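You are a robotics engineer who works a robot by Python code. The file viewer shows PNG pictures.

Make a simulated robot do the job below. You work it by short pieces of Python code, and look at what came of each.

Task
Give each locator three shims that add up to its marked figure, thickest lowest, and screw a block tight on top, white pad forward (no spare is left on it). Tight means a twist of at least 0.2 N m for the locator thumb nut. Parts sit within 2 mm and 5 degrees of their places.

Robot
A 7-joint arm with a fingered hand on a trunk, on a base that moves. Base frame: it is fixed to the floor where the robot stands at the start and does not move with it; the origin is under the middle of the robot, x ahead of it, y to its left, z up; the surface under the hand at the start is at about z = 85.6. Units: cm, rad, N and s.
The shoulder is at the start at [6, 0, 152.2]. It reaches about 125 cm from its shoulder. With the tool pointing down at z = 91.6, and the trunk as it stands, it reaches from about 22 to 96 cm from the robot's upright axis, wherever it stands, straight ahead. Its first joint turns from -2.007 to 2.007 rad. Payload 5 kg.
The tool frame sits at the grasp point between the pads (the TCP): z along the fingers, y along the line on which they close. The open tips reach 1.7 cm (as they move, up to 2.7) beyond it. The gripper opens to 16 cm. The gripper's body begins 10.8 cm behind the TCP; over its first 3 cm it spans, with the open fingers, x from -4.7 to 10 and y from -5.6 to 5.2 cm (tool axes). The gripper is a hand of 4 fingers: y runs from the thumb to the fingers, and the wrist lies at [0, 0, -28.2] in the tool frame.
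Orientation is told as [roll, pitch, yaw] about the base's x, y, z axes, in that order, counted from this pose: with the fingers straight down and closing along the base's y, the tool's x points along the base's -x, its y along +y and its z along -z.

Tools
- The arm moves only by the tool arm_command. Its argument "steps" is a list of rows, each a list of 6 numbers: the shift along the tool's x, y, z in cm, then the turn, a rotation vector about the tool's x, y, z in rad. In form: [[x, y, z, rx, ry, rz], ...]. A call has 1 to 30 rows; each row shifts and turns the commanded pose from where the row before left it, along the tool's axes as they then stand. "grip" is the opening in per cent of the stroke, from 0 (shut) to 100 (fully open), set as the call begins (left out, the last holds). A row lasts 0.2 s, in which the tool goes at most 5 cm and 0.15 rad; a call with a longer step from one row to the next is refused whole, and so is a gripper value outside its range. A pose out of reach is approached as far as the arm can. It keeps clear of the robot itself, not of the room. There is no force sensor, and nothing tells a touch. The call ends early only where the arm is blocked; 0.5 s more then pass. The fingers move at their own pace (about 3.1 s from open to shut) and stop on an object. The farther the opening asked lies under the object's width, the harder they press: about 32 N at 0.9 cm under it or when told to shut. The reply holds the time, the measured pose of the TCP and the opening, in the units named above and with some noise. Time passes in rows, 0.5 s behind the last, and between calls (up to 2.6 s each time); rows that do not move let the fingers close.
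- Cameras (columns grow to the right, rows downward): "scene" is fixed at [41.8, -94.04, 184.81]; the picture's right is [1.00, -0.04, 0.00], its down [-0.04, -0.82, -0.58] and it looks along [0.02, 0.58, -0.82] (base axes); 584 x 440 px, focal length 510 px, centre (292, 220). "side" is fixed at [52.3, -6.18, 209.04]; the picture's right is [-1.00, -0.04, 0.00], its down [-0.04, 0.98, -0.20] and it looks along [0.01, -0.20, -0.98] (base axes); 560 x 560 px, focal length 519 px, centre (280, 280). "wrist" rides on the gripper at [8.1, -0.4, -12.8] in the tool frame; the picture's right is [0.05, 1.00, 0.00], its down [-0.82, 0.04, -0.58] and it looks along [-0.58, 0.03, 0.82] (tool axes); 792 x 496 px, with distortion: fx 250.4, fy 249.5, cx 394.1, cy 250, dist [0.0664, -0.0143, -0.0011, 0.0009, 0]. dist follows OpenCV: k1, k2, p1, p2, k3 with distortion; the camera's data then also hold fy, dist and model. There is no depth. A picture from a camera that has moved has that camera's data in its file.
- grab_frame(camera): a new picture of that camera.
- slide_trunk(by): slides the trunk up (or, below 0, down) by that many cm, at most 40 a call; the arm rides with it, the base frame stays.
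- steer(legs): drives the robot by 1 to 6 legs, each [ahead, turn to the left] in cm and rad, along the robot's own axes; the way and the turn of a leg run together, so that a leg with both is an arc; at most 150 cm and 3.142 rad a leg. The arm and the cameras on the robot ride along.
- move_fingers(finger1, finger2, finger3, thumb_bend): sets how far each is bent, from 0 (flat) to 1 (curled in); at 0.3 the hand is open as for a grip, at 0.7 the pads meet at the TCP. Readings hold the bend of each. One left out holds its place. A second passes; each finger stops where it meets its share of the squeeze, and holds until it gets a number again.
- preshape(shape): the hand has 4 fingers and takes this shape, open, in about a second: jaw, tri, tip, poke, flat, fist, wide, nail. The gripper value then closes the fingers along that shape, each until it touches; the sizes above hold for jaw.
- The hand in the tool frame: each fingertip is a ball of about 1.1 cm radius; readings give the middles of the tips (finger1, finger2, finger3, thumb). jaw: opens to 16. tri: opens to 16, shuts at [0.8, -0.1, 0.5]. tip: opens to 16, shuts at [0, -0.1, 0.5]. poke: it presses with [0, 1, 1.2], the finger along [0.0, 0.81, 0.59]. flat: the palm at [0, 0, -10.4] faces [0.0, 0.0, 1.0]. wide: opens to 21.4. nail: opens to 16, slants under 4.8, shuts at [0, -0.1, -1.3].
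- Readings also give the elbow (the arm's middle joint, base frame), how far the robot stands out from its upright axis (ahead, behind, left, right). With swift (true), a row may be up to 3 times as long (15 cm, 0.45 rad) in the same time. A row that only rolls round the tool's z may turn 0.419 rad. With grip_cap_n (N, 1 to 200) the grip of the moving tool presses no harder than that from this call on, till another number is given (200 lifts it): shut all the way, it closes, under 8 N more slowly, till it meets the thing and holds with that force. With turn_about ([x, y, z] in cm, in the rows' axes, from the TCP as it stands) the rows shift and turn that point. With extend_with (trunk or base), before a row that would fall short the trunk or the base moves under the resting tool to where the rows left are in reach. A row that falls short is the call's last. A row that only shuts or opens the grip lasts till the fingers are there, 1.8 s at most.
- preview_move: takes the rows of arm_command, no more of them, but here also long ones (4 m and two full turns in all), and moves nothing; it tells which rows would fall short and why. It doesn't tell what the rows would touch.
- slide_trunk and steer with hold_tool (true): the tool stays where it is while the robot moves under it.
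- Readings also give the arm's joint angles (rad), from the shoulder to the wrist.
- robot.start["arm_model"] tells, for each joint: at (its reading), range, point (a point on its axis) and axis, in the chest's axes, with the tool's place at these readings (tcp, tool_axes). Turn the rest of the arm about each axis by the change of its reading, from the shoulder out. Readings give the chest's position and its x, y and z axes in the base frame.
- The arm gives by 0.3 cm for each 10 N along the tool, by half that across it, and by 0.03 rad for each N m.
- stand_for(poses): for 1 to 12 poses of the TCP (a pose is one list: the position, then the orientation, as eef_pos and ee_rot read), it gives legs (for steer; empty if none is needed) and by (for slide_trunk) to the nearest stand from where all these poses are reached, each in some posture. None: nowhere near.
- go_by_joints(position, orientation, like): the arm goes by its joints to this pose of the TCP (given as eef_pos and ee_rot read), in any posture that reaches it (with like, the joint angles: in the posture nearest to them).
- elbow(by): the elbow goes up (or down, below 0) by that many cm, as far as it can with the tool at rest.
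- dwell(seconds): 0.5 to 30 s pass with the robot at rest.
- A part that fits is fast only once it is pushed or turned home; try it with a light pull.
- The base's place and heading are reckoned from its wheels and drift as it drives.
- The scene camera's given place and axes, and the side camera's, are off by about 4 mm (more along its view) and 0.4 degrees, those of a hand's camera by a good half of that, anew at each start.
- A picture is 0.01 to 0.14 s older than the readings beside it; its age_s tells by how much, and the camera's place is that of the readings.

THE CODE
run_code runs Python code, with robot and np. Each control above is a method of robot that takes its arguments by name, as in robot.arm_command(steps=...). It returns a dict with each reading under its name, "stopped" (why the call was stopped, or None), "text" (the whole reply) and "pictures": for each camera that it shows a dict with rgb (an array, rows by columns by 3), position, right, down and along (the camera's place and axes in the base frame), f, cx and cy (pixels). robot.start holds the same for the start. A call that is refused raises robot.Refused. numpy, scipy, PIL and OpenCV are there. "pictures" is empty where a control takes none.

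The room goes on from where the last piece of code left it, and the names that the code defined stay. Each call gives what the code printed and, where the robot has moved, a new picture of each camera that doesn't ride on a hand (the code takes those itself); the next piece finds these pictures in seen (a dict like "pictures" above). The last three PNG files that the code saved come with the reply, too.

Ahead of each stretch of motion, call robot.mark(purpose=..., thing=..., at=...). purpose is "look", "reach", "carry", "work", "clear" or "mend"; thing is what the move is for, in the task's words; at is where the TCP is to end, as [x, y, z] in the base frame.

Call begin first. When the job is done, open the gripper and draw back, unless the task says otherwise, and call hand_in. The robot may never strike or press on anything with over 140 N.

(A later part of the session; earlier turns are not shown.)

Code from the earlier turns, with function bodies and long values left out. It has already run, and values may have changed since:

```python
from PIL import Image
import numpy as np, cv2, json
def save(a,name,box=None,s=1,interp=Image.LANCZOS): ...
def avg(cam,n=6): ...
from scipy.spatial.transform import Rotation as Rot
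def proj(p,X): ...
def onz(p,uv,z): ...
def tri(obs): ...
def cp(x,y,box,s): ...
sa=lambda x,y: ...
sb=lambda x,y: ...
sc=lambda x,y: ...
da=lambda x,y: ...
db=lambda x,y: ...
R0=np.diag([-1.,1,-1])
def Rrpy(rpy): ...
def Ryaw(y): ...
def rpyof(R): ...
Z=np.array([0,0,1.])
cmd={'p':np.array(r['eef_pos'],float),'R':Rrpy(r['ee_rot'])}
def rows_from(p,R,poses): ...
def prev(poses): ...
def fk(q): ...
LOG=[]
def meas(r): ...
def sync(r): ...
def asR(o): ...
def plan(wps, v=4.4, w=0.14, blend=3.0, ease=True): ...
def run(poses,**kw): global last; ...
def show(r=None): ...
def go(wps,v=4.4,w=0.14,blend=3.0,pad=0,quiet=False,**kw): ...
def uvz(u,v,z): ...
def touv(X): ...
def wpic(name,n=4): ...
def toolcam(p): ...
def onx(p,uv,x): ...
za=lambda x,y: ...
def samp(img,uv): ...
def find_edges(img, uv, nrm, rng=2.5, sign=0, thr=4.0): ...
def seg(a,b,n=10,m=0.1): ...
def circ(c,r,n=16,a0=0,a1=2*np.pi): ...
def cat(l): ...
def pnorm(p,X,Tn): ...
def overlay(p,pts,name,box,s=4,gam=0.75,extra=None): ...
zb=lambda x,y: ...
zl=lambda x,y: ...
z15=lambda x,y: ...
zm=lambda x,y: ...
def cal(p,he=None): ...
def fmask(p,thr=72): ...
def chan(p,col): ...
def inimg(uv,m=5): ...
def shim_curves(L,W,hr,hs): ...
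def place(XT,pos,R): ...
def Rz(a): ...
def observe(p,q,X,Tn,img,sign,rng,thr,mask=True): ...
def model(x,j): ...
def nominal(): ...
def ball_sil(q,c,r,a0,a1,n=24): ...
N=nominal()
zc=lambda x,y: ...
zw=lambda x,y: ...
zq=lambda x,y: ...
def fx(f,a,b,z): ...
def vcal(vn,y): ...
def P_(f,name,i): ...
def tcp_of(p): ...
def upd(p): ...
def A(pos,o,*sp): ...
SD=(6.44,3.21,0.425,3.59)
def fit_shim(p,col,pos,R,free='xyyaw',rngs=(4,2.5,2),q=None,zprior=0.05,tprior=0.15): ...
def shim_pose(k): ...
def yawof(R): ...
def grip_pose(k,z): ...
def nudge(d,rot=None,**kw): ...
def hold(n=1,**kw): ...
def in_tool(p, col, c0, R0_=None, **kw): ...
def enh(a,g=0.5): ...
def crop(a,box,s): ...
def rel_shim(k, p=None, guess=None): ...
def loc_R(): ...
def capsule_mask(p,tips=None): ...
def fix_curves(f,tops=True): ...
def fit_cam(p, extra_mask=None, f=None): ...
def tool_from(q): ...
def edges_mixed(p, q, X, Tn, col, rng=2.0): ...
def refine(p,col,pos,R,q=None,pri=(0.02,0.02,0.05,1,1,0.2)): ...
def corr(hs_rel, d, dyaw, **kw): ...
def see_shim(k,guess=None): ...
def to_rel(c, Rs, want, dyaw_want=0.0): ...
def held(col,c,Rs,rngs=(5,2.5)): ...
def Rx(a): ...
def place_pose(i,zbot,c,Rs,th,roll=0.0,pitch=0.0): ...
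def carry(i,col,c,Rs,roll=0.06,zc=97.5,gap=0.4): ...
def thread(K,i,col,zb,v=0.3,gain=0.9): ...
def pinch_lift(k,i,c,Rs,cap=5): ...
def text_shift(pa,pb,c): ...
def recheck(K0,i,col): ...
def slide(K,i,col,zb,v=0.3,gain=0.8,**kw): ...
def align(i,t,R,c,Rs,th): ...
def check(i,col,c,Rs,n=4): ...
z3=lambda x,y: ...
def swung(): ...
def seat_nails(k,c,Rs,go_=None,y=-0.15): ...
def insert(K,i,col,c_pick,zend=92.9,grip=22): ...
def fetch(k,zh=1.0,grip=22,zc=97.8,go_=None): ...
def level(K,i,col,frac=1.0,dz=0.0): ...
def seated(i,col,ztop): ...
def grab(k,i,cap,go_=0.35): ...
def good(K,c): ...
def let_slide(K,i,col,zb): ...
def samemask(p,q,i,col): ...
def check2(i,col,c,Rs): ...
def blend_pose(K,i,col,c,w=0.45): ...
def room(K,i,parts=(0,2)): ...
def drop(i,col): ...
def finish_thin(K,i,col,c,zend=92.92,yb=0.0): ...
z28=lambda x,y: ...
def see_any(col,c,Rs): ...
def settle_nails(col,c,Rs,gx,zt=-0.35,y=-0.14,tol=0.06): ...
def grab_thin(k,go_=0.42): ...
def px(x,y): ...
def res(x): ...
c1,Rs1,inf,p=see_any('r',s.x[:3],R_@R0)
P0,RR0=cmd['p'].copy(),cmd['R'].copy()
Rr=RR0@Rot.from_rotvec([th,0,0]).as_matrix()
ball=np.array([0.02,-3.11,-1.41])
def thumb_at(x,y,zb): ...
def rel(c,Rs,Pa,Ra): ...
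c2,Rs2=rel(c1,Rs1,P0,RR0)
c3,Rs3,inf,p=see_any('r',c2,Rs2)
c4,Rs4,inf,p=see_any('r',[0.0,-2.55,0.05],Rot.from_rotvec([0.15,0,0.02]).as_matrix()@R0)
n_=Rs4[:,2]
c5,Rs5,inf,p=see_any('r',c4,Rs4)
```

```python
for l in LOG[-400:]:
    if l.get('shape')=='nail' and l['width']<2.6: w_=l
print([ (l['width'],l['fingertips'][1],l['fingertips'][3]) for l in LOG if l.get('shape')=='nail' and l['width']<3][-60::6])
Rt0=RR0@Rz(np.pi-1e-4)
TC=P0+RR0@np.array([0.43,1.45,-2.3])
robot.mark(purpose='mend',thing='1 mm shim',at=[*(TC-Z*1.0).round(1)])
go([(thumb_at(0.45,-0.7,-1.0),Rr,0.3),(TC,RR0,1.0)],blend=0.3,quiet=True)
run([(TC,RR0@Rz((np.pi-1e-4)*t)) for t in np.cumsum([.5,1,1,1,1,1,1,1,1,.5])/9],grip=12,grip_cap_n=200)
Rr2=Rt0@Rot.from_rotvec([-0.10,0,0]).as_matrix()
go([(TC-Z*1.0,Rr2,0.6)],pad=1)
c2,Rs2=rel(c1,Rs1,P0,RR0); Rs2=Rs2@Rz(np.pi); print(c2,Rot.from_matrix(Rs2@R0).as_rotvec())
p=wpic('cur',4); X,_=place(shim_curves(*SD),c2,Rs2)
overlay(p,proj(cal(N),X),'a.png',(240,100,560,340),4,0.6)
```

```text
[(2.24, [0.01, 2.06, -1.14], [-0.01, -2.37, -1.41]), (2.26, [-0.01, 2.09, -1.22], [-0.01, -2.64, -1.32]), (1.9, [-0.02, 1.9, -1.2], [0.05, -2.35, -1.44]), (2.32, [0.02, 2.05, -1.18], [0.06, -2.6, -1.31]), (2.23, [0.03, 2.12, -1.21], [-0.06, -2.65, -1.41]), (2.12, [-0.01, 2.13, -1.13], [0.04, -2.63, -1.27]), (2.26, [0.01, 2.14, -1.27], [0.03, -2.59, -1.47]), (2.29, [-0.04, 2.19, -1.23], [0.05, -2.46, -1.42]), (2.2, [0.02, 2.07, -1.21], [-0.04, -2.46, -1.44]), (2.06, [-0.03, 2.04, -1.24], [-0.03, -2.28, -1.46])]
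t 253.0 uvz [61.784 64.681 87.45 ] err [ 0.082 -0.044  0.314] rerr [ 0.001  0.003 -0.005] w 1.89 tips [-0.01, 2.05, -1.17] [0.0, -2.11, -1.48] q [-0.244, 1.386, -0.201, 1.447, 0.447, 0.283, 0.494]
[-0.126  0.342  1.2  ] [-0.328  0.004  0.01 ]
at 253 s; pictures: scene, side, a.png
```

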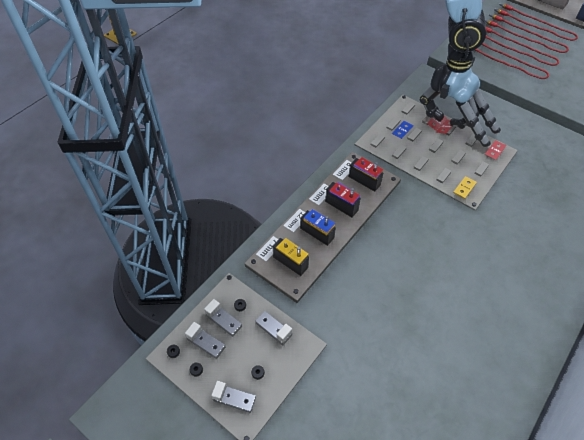

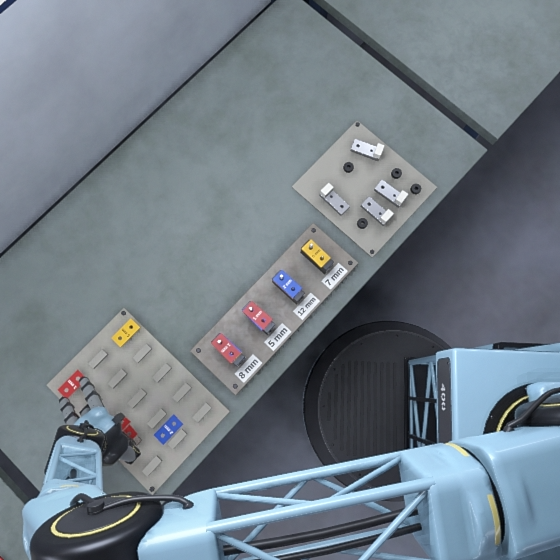

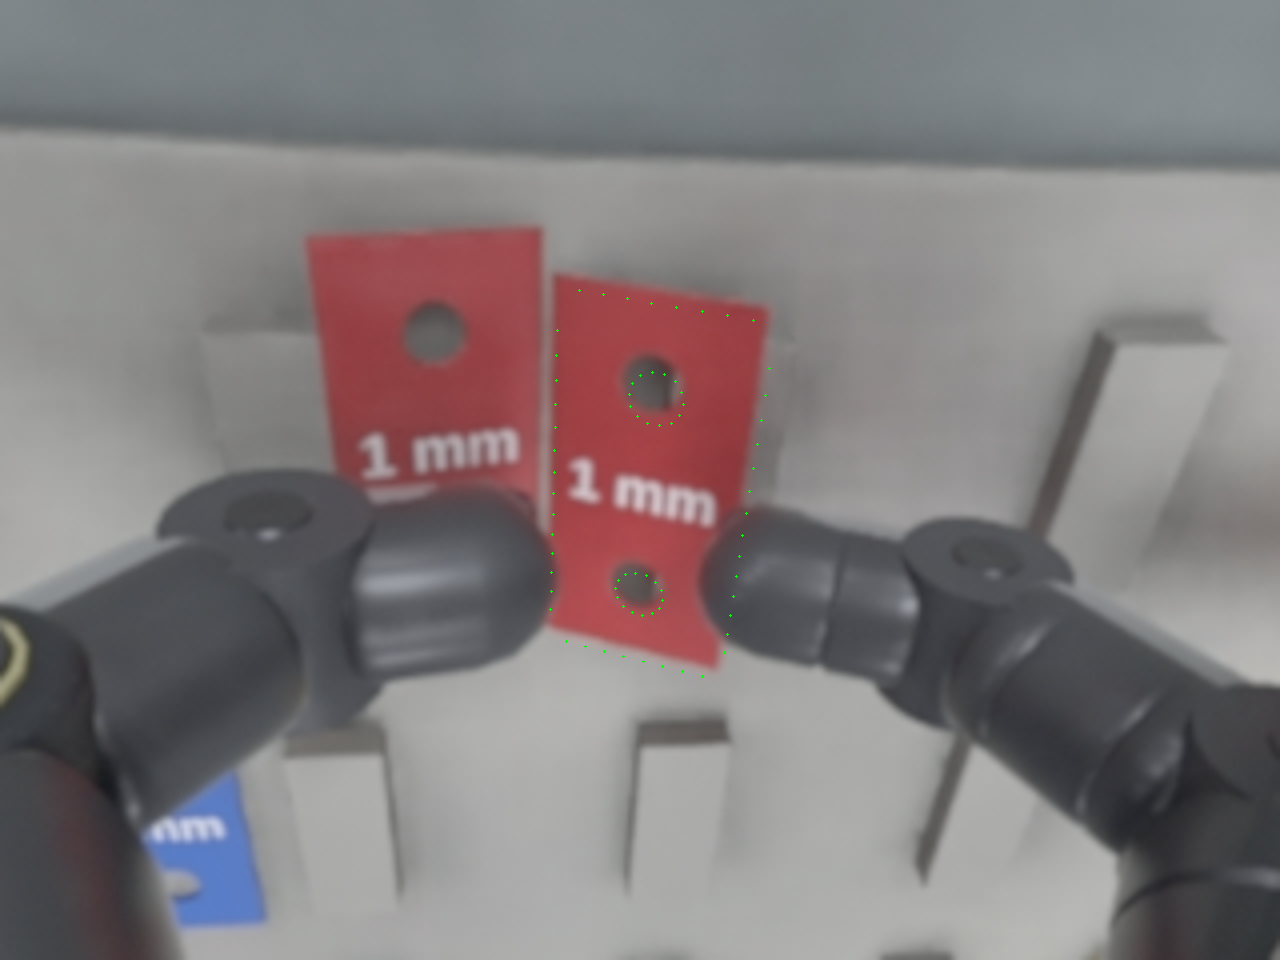

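```python
c3,Rs3,inf,p=see_any('r',c2+[0.25,-0.03,0],Rs2)
overlay(p,inf['uv'],'a.png',(240,100,560,340),4,0.6)
# level frame (hand turned, no roll)
P1=cmd['p'].copy(); L1=Rt0.T@cmd['R']
cl=L1@c3; Rl=L1@Rs3; print('level frame',cl,Rot.from_matrix(Rl@R0).as_rotvec())
for s_ in(1.6,-1.6): print(cl+Rl@np.array([0,s_,0]))
ql=dict(cal(N)); ql['position']=L1@ql['position']
for k in('right','down','along'): ql[k]=L1@ql[k]
for z in(cl[2],): print('rest edge',onz(ql,np.array([px(797,345),px(780,505),px(203,333),px(1112,343),px(1225,343)]),z+0.05))
for nm,pt in(('finger nail',[0,2.05-0.62,-0.1]),('thumb nail',[0,-2.11+0.83,-0.1])): print(nm,L1@np.array(pt),(proj(cal(N),np.array(pt))[0]-[240,100])*4)
# r2
c6,Rs6,i6=fit_shim(p,'r',np.array([0.7,-2.9,1.0]),Rot.from_rotvec([0.36,0,0]).as_matrix()@R0,free='all',q=cal(N),zprior=1,tprior=0.3,rngs=(9,6,4,2.5))
overlay(p,inf['uv'],'a.png',(240,100,560,340),4,0.6,extra=i6['uv']); print(L1@c6,Rot.from_matrix(L1@Rs6@R0).as_rotvec(),i6['n'],i6['res'])
```

```text
in tool [0.103 0.269 1.192] [-0.339 -0.004  0.   ] 59 0.09 r 0.422 bias -0.2
level frame [0.103 0.386 1.159] [-0.439 -0.004  0.   ]
[0.104 1.835 0.48 ]
[ 0.102 -1.062  1.839]
rest edge [[ 2.498  2.514  1.209]
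 [-0.207  2.664  1.209]
 [ 2.559 -5.84   1.209]
 [ 2.521  7.327  1.209]
 [ 2.51   9.094  1.209]]
finger nail [-0.     1.413 -0.242] [722.465 542.433]
thumb nail [ 0.    -1.284  0.028] [540.772 535.035]
[ 0.673 -2.785  1.572] [ 0.287 -0.006  0.01 ] 40 0.216028045725633
at 253 s; pictures: a.png
```

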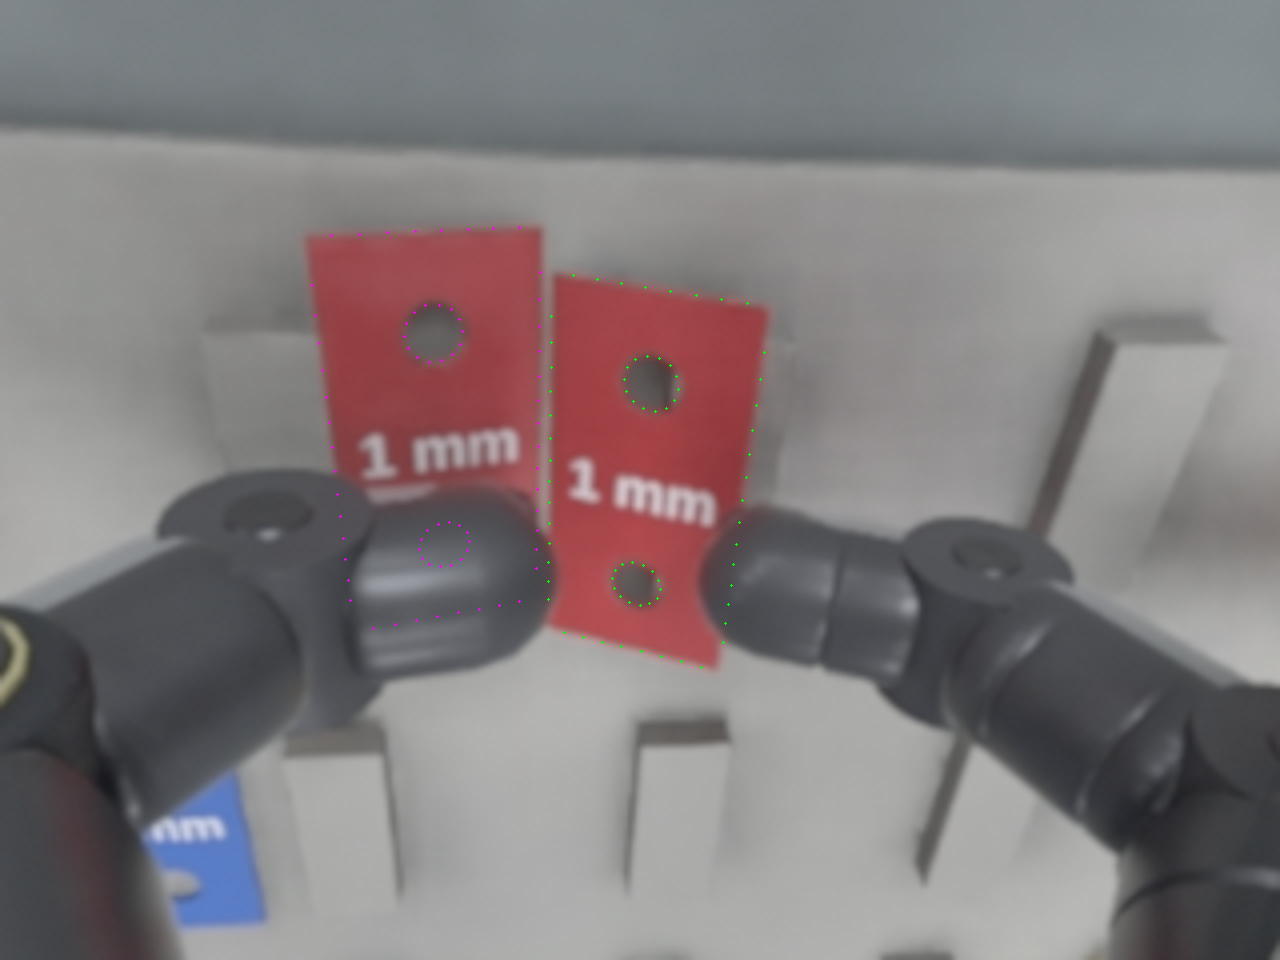

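```python
Rr2=Rt0@Rot.from_rotvec([-0.125,0,0]).as_matrix(); fn=np.array([0,1.43,-0.1])
def fing_at(x,y,z): return P1+Rt0@np.array([x,y,z])-Rr2@fn
go([(fing_at(0.05,1.15,0.2),Rr2,0.45),(fing_at(0.05,1.15,1.02),Rr2,0.25)],blend=0.1,pad=1)
c4,Rs4,inf,p=see_any('r',[0.05,0.55,-0.2],Rot.from_rotvec([0.10,0,0.0]).as_matrix()@R0)
overlay(p,inf['uv'],'a.png',(240,100,560,340),4,0.6)
print(Rt0.T@(cmd['p']+cmd['R']@c4-P1))
```

```text
t 254.4 uvz [61.75  64.302 86.35 ] err [-0.064 -0.027  0.511] rerr [ 0.006  0.005 -0.005] w 1.97 tips [-0.01, 2.05, -1.17] [-0.04, -2.23, -1.44] q [-0.257, 1.405, -0.204, 1.442, 0.452, 0.253, 0.504]
in tool [ 0.158  0.738 -0.178] [-0.071  0.016  0.002] 51 0.12 r 0.443 bias -0.07
[0.208 0.454 1.029]
at 255 s; pictures: scene, side, a.png
```

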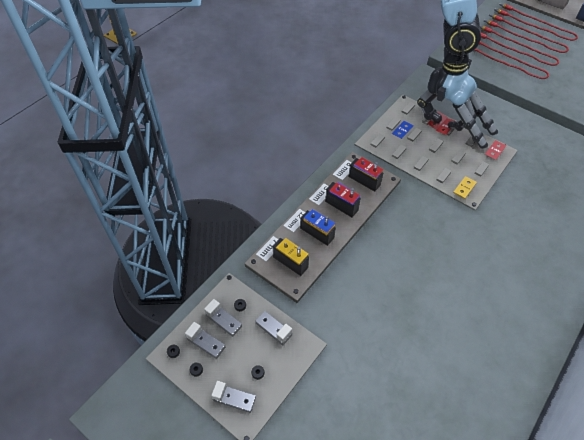

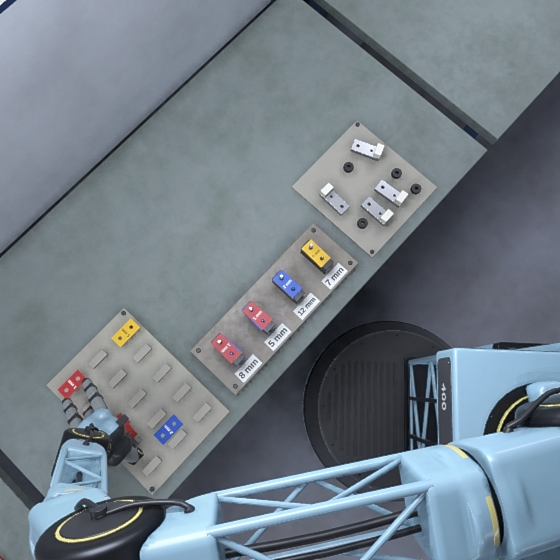

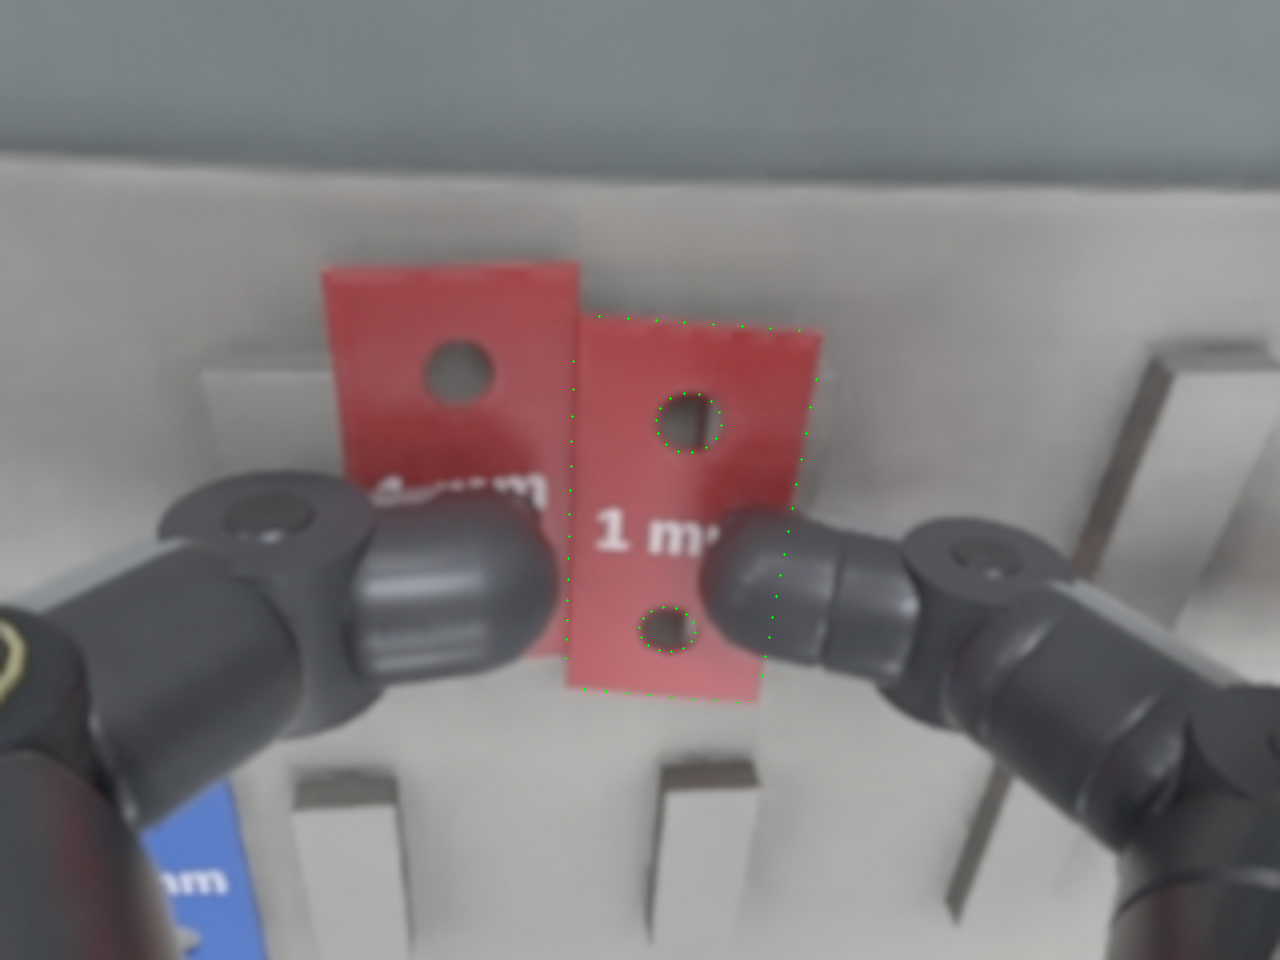

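```python
p=wpic('cur',8); capsule_mask(p); print(p['tips'])
L2=Rt0.T@cmd['R']
c7,Rs7=rel(c6,Rs6,P1,Rt0@L1)
c7,Rs7,i7=fit_shim(p,'r',c7,Rs7,free='all',q=cal(N),zprior=1,tprior=0.3,rngs=(6,4,2.5)); 
for _ in range(2): c7,Rs7,i7=refine(p,'r',c7,Rs7)
for _ in range(2): c4,Rs4,inf=refine(p,'r',c4,Rs4)
print('r2',c7,Rot.from_matrix(Rs7@R0).as_rotvec(),i7['n'],i7['res'],'thumb dist',(np.array(p['tips'][3])-c7)@Rs7[:,2])
print('r3',c4,Rot.from_matrix(Rs4@R0).as_rotvec(),inf['n'],inf['res'],'finger dist',(np.array(p['tips'][1])-c4)@Rs4[:,2])
overlay(p,inf['uv'],'a.png',(300,150,480,290),7,0.6,extra=i7['uv'])
print([ (np.array(l['eef_pos'])[2]) for l in LOG[-3:]], cmd['p'], tcp_of(p)[0]-cmd['p'])
```

```text
[[ 3.03 12.25 -1.27]
 [-0.01  2.05 -1.17]
 [-2.98 12.33 -1.4 ]
 [-0.04 -2.23 -1.44]]
r2 [ 0.761 -2.347 -0.273] [0.274 0.006 0.004] 30 0.05786948230313635 thumb dist 1.1609448401433973
r3 [ 0.15   0.743 -0.171] [-0.073  0.014  0.001] 51 0.10375678346277728 finger dist 0.9027426183146533
[np.float64(88.46), np.float64(87.45), np.float64(86.35)] [89.054  5.377 85.839] [-0.074  0.161  0.535]
at 255 s; pictures: a.png
```

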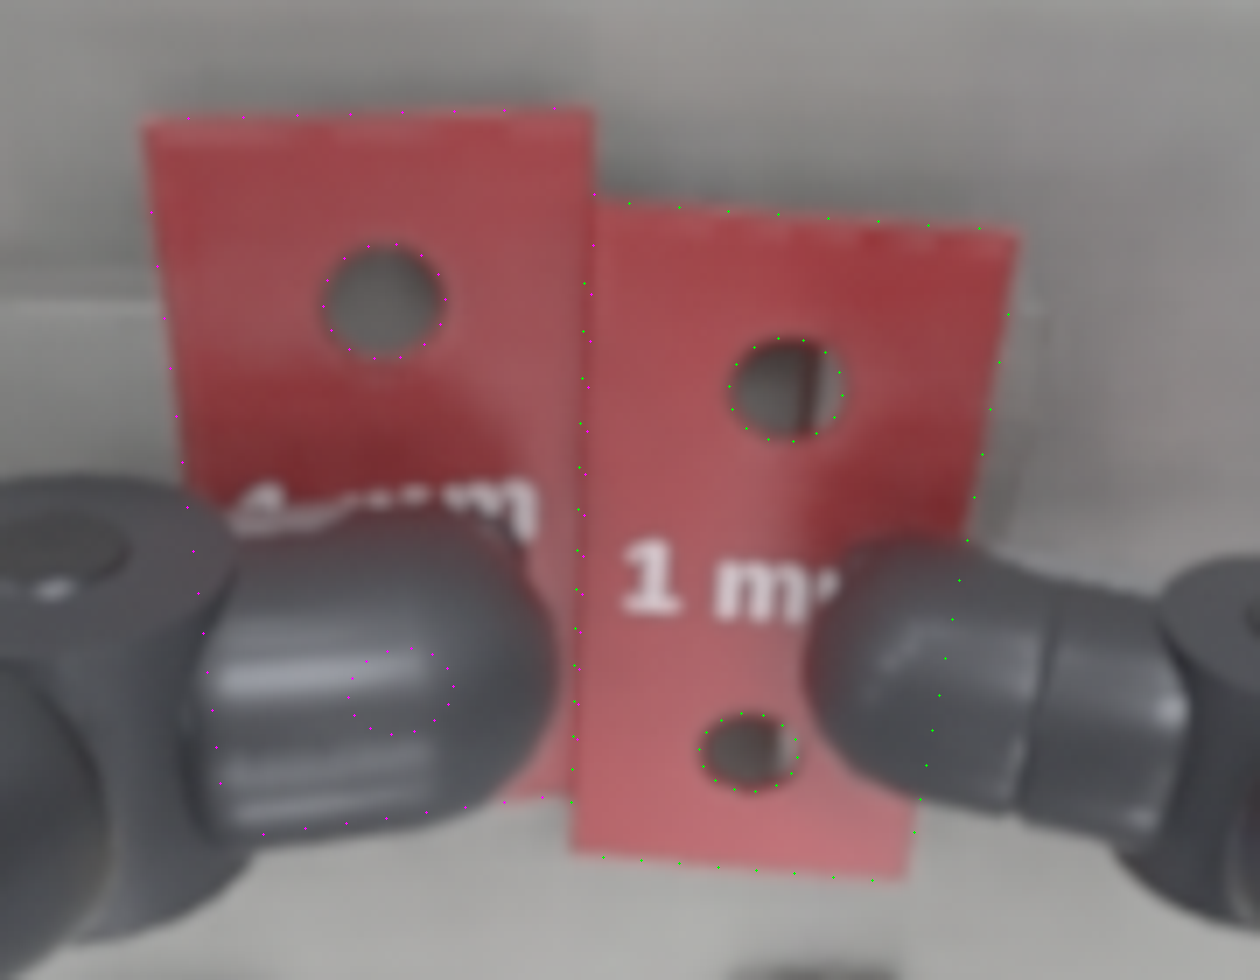

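```python
robot.mark(purpose='mend',thing='1 mm shim',at=[*(P1+Z*2.2).round(1)])
go([(fing_at(0.05,1.15,0.0),Rr2,0.3),(P1+Rt0@np.array([1.9,0.0,-2.4]),Rt0,1.6)],blend=0.3,quiet=True)
r=robot.preshape(shape='poke'); last=r; print(r['text'])
p=wpic('cur',6); overlay(p,None,'a.png',(240,100,560,340),4,0.6); save(p['rgb'],'b.png') if False else None
Image.fromarray(np.clip(p['rgb'],0,255).astype(np.uint8)).save('b.png')
```

```text
t: 258.1
eef_pos: [90.55, 6.56, 89.67]
ee_rot: [-0.002, -0.002, -2.277]
width: 0.0
shape: poke
bend: [0.81, 0.79, 0.81, 0.99]
fingertips: [[2.96, 1.29, -3.77], [-0.03, 1.53, -3.55], [-3.0, 1.3, -3.82], [0.01, 0.68, 0.4]]
joint angles: [-0.216, 1.365, -0.183, 1.384, 0.435, 0.433, 0.487]
elbow: [67.59, 10.06, 158.29]
trunk travel left (down, up): [-87.7, 11.3]
robot x, y, heading: [12.82, -0.05, -0.002]
stands out: [86.9, 31.0, 35.0, 35.0]
chest position: [13.11, -0.08, 152.2]
chest axes: [[1.0, 0.0018, -0.0001], [-0.0018, 1.0, -0.0001], [0.0001, 0.0001, 1.0]]
at 258 s; pictures: scene, side, a.png, b.png
```

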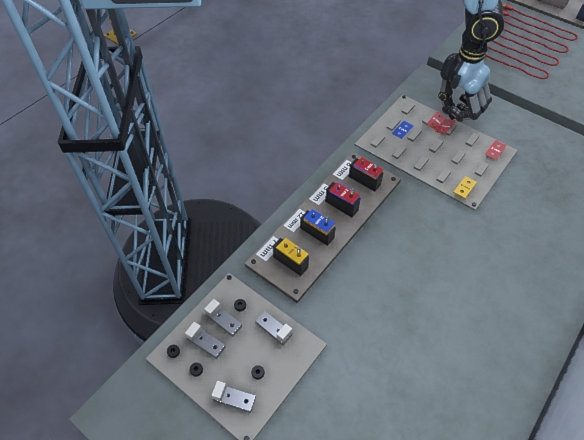

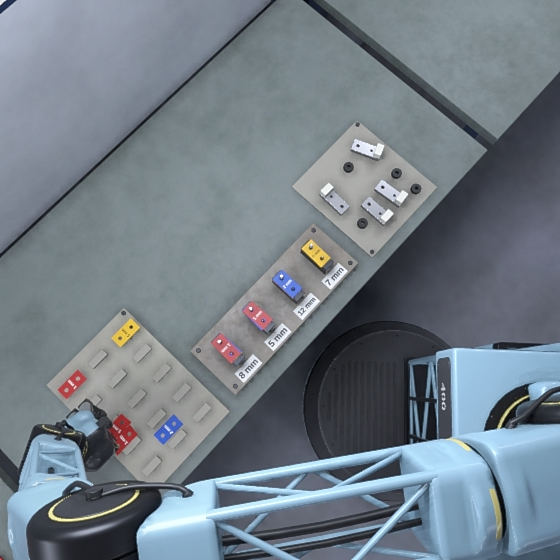

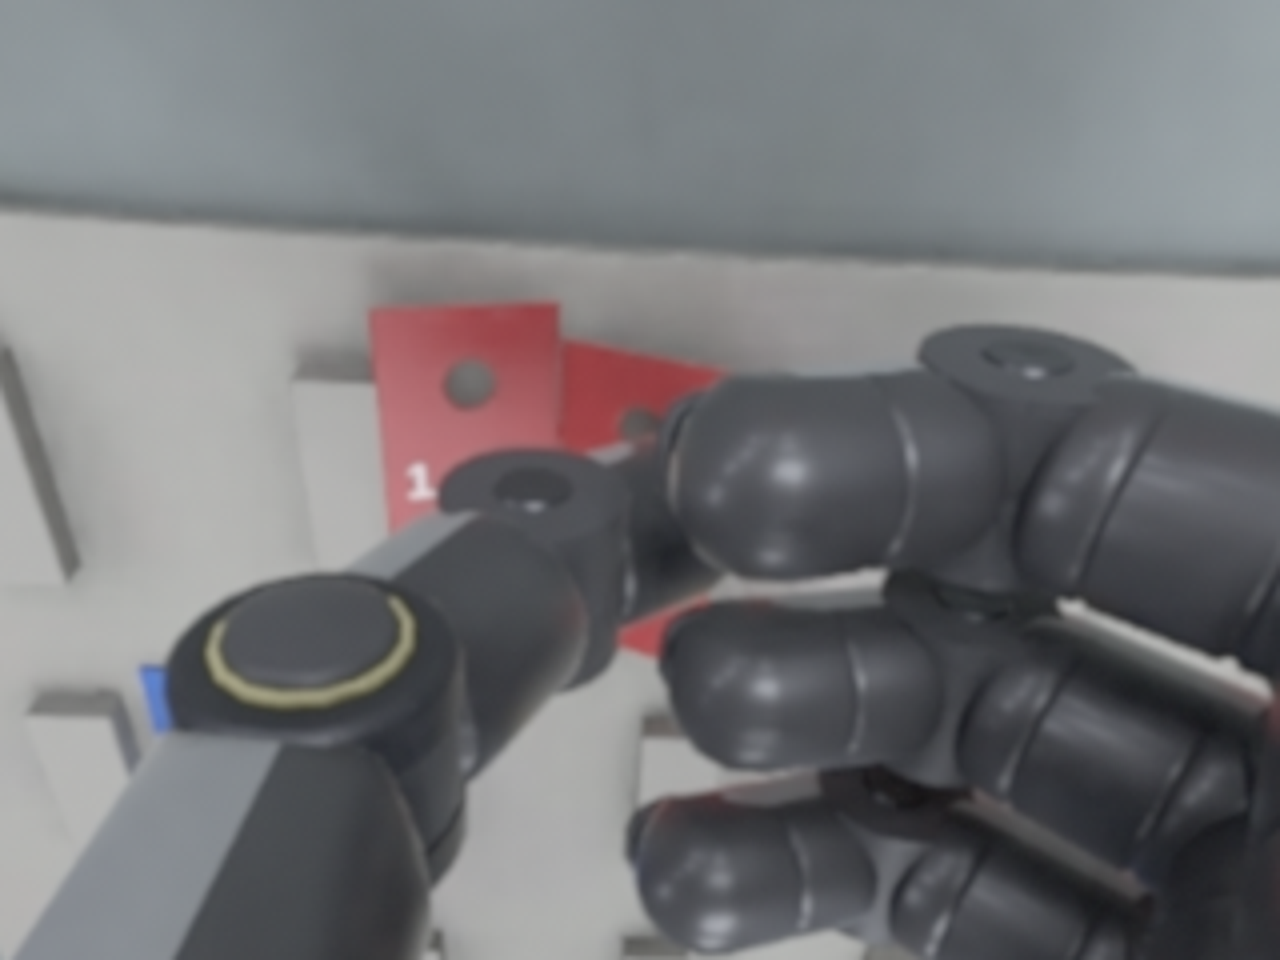

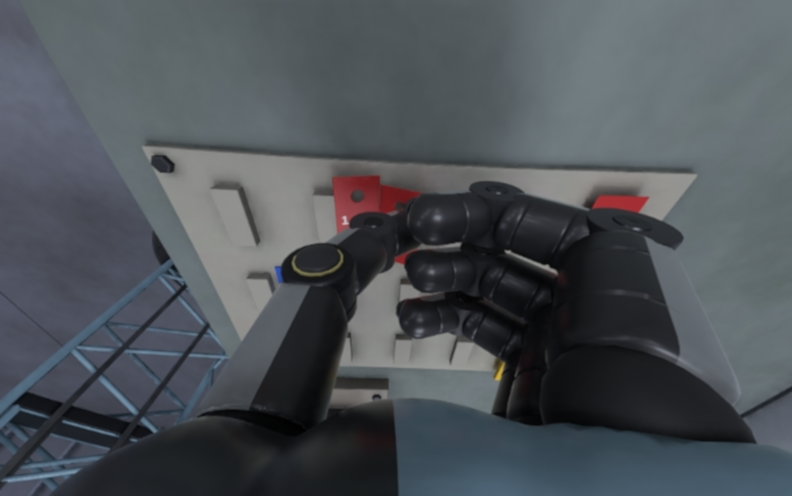

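```python
p=wpic('cur',10); overlay(p,None,'a.png',(310,165,440,275),9,0.6)
ps=avg('side',10); overlay(ps,None,'b.png',(95,400,160,465),14,0.7)
ps2=avg('scene',10); overlay(ps2,None,'c.png',(415,100,470,145),18,0.7)
```

```text
at 258 s; pictures: a.png, b.png, c.png
```

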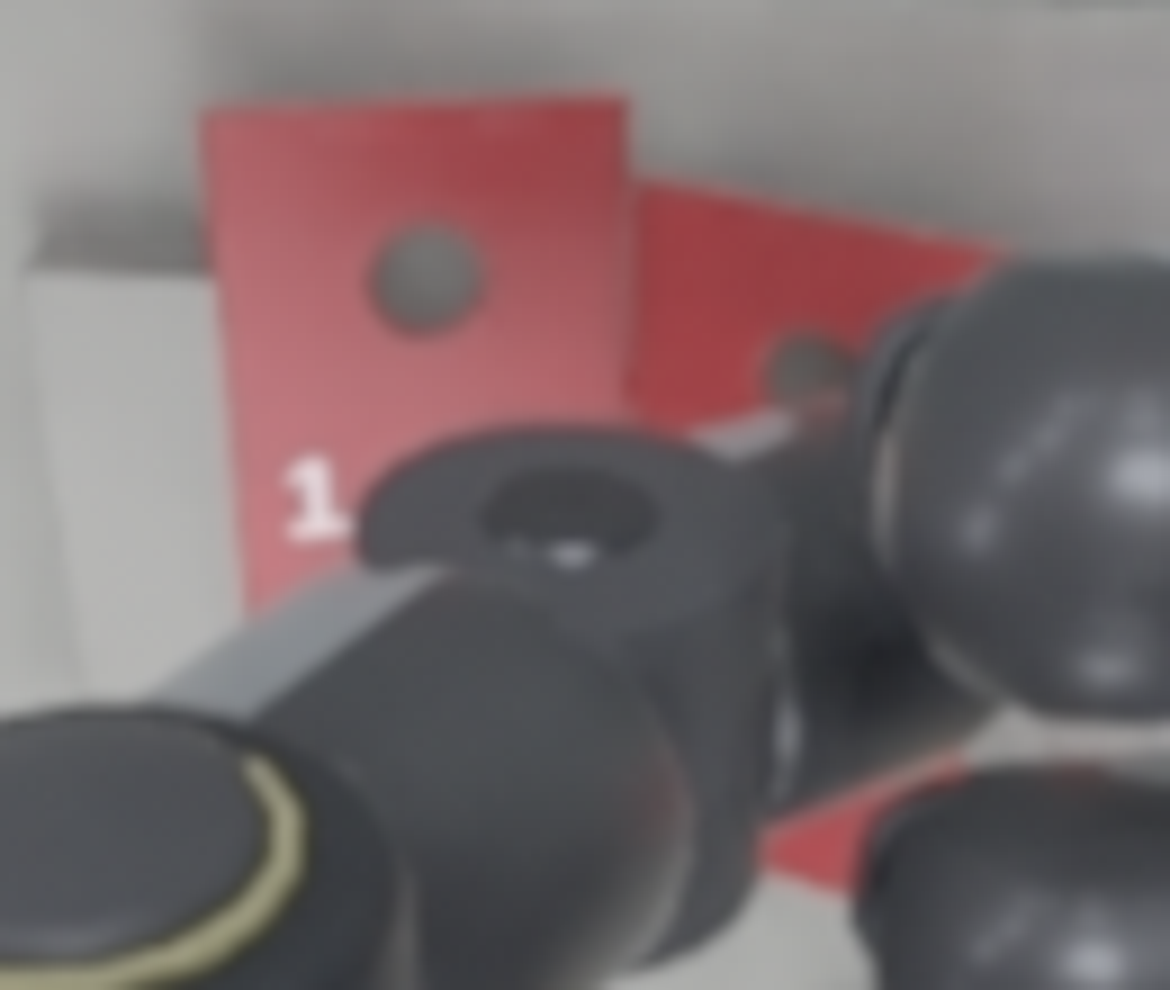

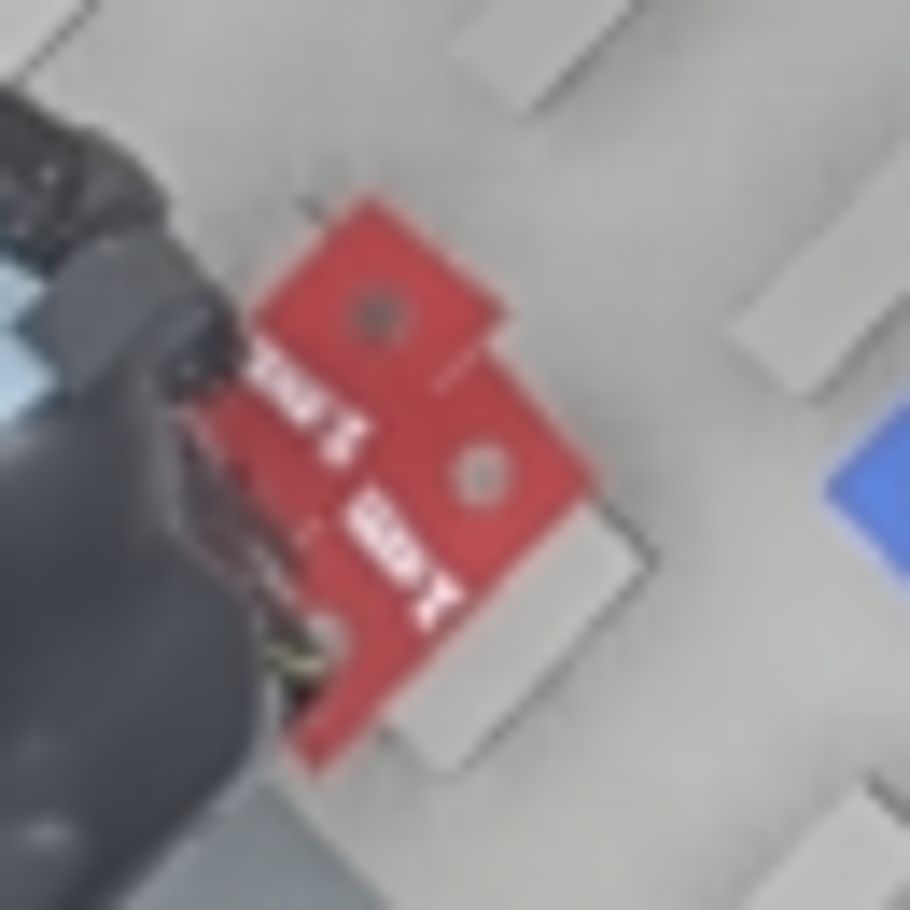

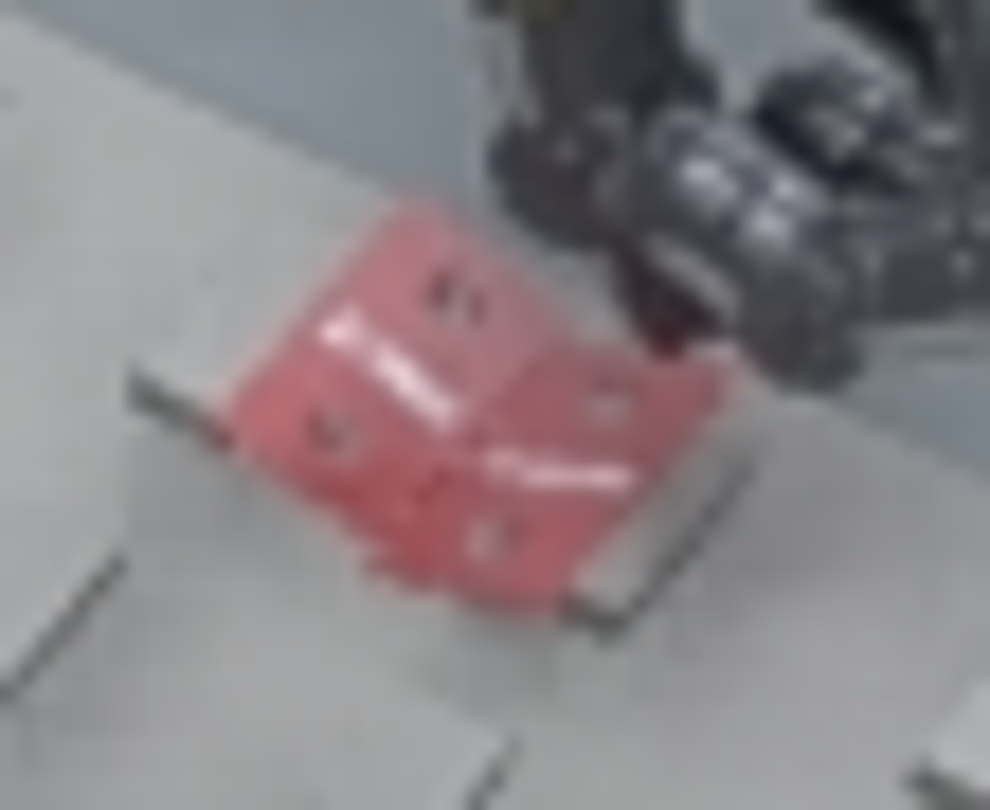

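```python
def px9(x,y): return np.array([310+x/9,165+y/9])
q=cal(N); zt=cmd['p'][2]-85.35
S=onz(q,np.array([px9(627,95),px9(637,178),px9(630,415)]),zt); print(zt,S)
P2=cmd['p'].copy(); print(Rt0.T@(P2-P1))
seam=P2+Rt0@np.array([S[1,0]-3.2,S[1:,1].mean(),0]); seam[2]=85.25; print(touv(seam),Rt0.T@(seam-P1))
nt=np.array([0.01,0.68+0.48,0.4+1.47])
def nail_at(dy,h,ro,base=None):
    R_=Rt0@Rot.from_rotvec([ro,0,0]).as_matrix(); return (seam if base is None else base)+Rt0[:,1]*dy+Z*h-R_@nt,R_
robot.mark(purpose='mend',thing='1 mm shim',at=[*nail_at(1.2,0.6,0)[0].round(1)])
go([nail_at(-0.2,2.0,0.17)+(1.5,),nail_at(-0.2,0.75,0.2)+(0.7,)],blend=0.6,pad=1)
p=wpic('cur',8)
pts=np.array([seam+Z*0.1+Rt0[:,0]*t for t in np.linspace(-3.2,3.2,17)]); pts=(pts-cmd['p'])@cmd['R']
overlay(p,proj(q,pts),'a.png',(330,140,490,260),8,0.6,extra=proj(q,nt))
```

```text
4.183591330080574 [[ 2.037 -1.24   4.184]
 [ 1.394 -1.154  4.184]
 [-0.638 -1.178  4.184]]
[ 1.9  0.  -2.4]
[61.859 63.424 85.25 ] [ 0.1   -1.165  1.886]
t 259.7 uvz [62.041 62.545 88.38 ] err [0.188 0.089 0.317] rerr [ 0.003 -0.002 -0.002] w 0.0 tips [0.02, 1.38, -4.01] [0.01, 0.04, 0.44] q [-0.103, 1.407, -0.098, 1.312, 0.431, 0.609, 0.408]
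at 260 s; pictures: scene, side, a.png
```

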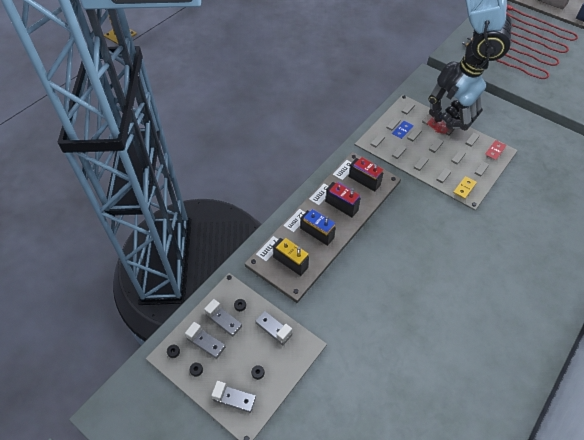

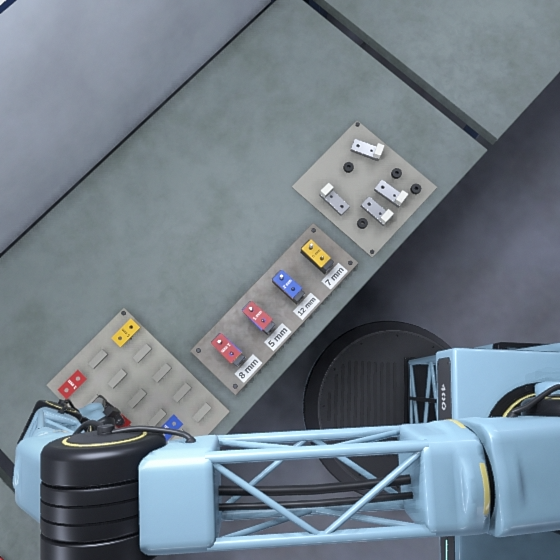

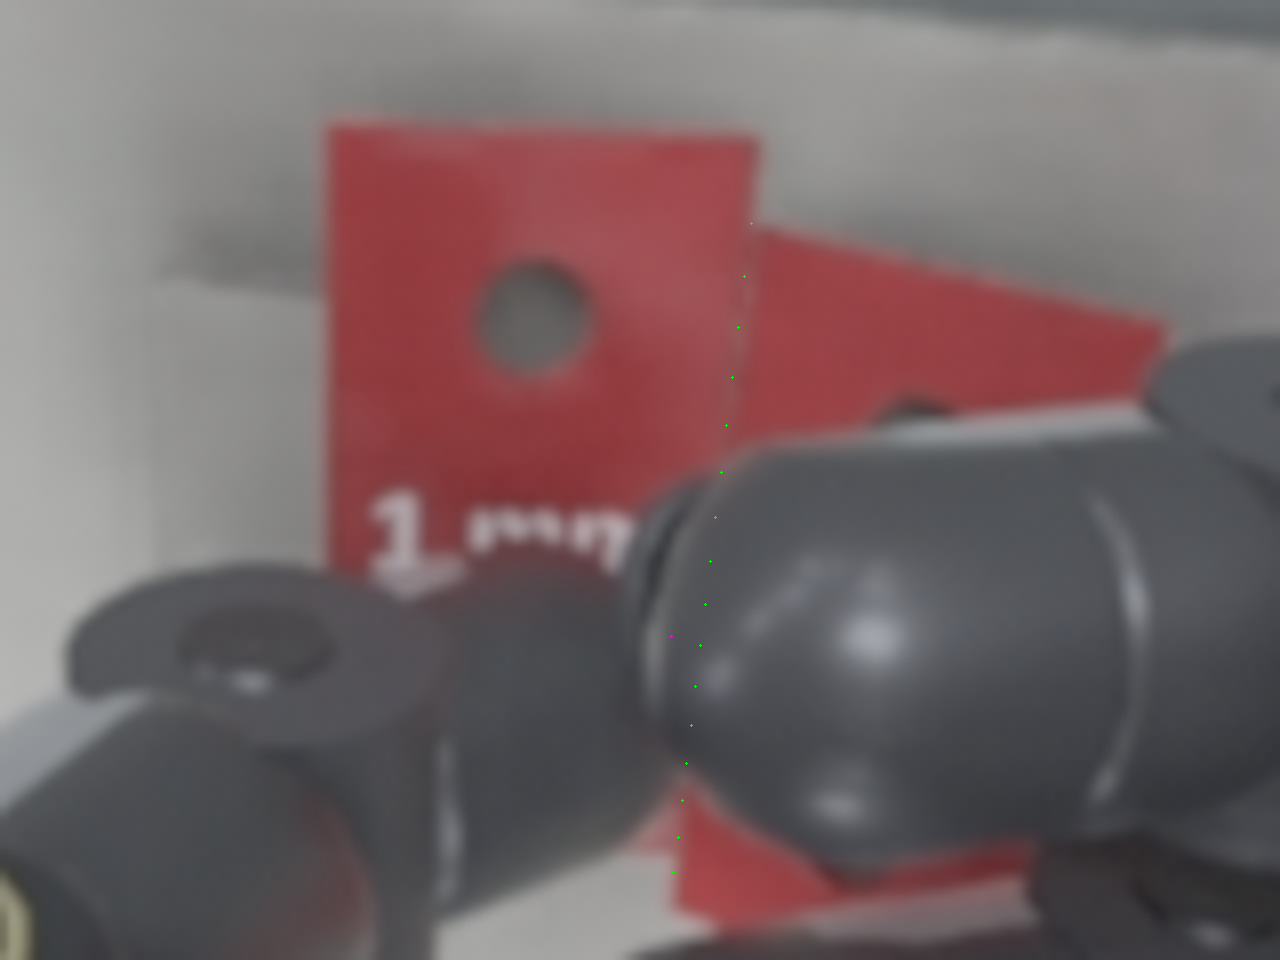

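```python
print(p['tips']); nt=np.array([0.01,0.04+0.48,0.44+1.47]); seam=seam+Rt0[:,1]*0.03
go([nail_at(-0.15,0.5,0.2)+(0.5,),nail_at(-0.15,0.02,0.2)+(0.25,),nail_at(0.1,-0.08,0.2)+(0.15,),nail_at(0.55,-0.08,0.2)+(0.15,)],blend=0.05,pad=1)
p=wpic('cur',8); print(p['tips'],tcp_of(p)[0]-cmd['p'])
pts=np.array([seam+Z*0.1+Rt0[:,0]*t for t in np.linspace(-3.2,3.2,17)]); pts=(pts-cmd['p'])@cmd['R']
overlay(p,proj(q,pts),'a.png',(310,140,470,260),8,0.6,extra=proj(q,nt))
```

```text
[[ 3.05  1.38 -4.03]
 [ 0.02  1.38 -4.01]
 [-3.07  1.36 -4.08]
 [ 0.01  0.04  0.44]]
t 262.0 uvz [61.829 63.854 87.59 ] err [-0.031 -0.005  0.445] rerr [ 0.003 -0.002 -0.002] w 0.0 tips [0.02, 1.38, -4.01] [0.01, 0.04, 0.44] q [-0.091, 1.436, -0.105, 1.26, 0.424, 0.635, 0.41]
[[ 3.05  1.38 -4.03]
 [ 0.02  1.38 -4.01]
 [-3.07  1.36 -4.08]
 [ 0.01  0.04  0.44]] [0.09  0.034 0.464]
at 262 s; pictures: scene, side, a.png
```

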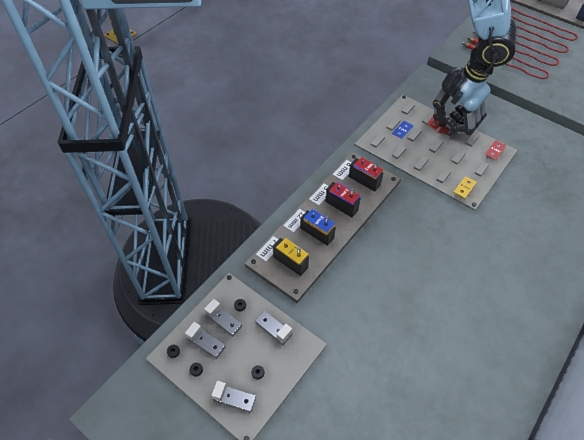

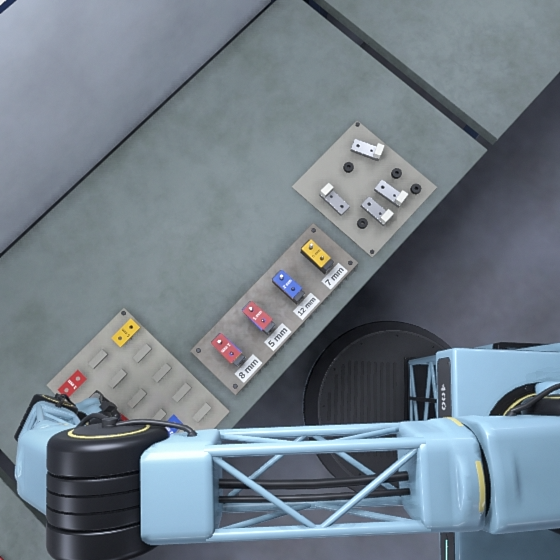

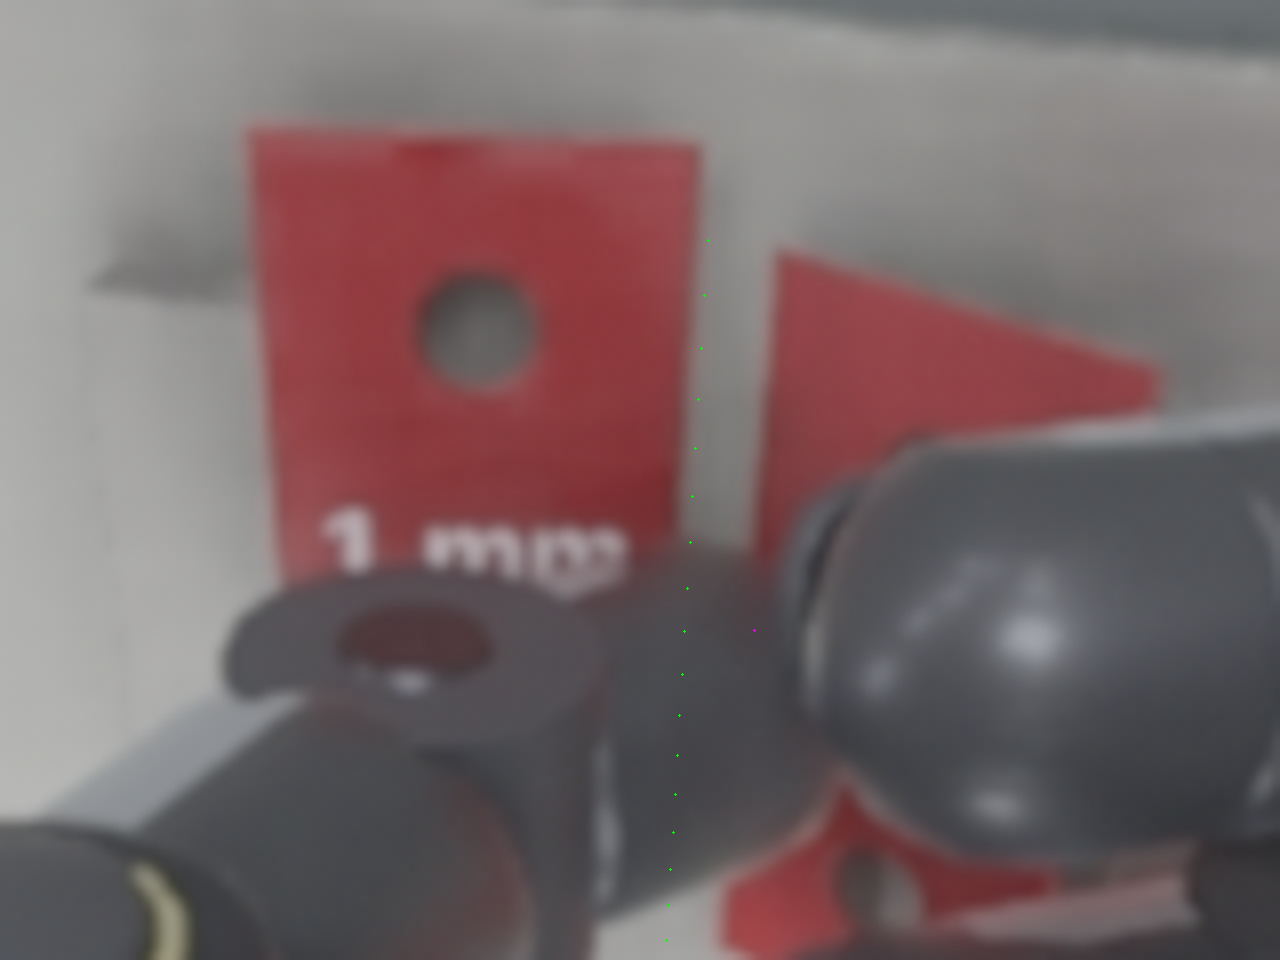

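```python
go([nail_at(0.62,0.1,0.2)+(0.15,),nail_at(0.92,0.6,0.05)+(0.15,),nail_at(1.2,0.62,0.03)+(0.15,)],blend=0.05,pad=1)
p=wpic('cur',8); print(p['tips'],tcp_of(p)[0]-cmd['p'])
pts=np.array([seam+Z*0.86+Rt0[:,1]*y_+Rt0[:,0]*t for t in np.linspace(-3.2,3.2,17) for y_ in(1.2,4.4)]); pts=(pts-cmd['p'])@cmd['R']
overlay(p,proj(q,pts),'a.png',(320,140,500,280),7,0.6,extra=proj(q,nt))
```

```text
t 263.7 uvz [61.902 64.186 88.12 ] err [0.027 0.04  0.325] rerr [ 0.006 -0.001 -0.002] w 0.0 tips [0.02, 1.38, -4.01] [0.01, 0.04, 0.44] q [-0.171, 1.384, -0.15, 1.391, 0.431, 0.424, 0.45]
[[ 3.05  1.38 -4.03]
 [ 0.02  1.38 -4.01]
 [-3.07  1.36 -4.08]
 [ 0.01  0.04  0.44]] [-0.089  0.066  0.297]
at 264 s; pictures: scene, side, a.png
```

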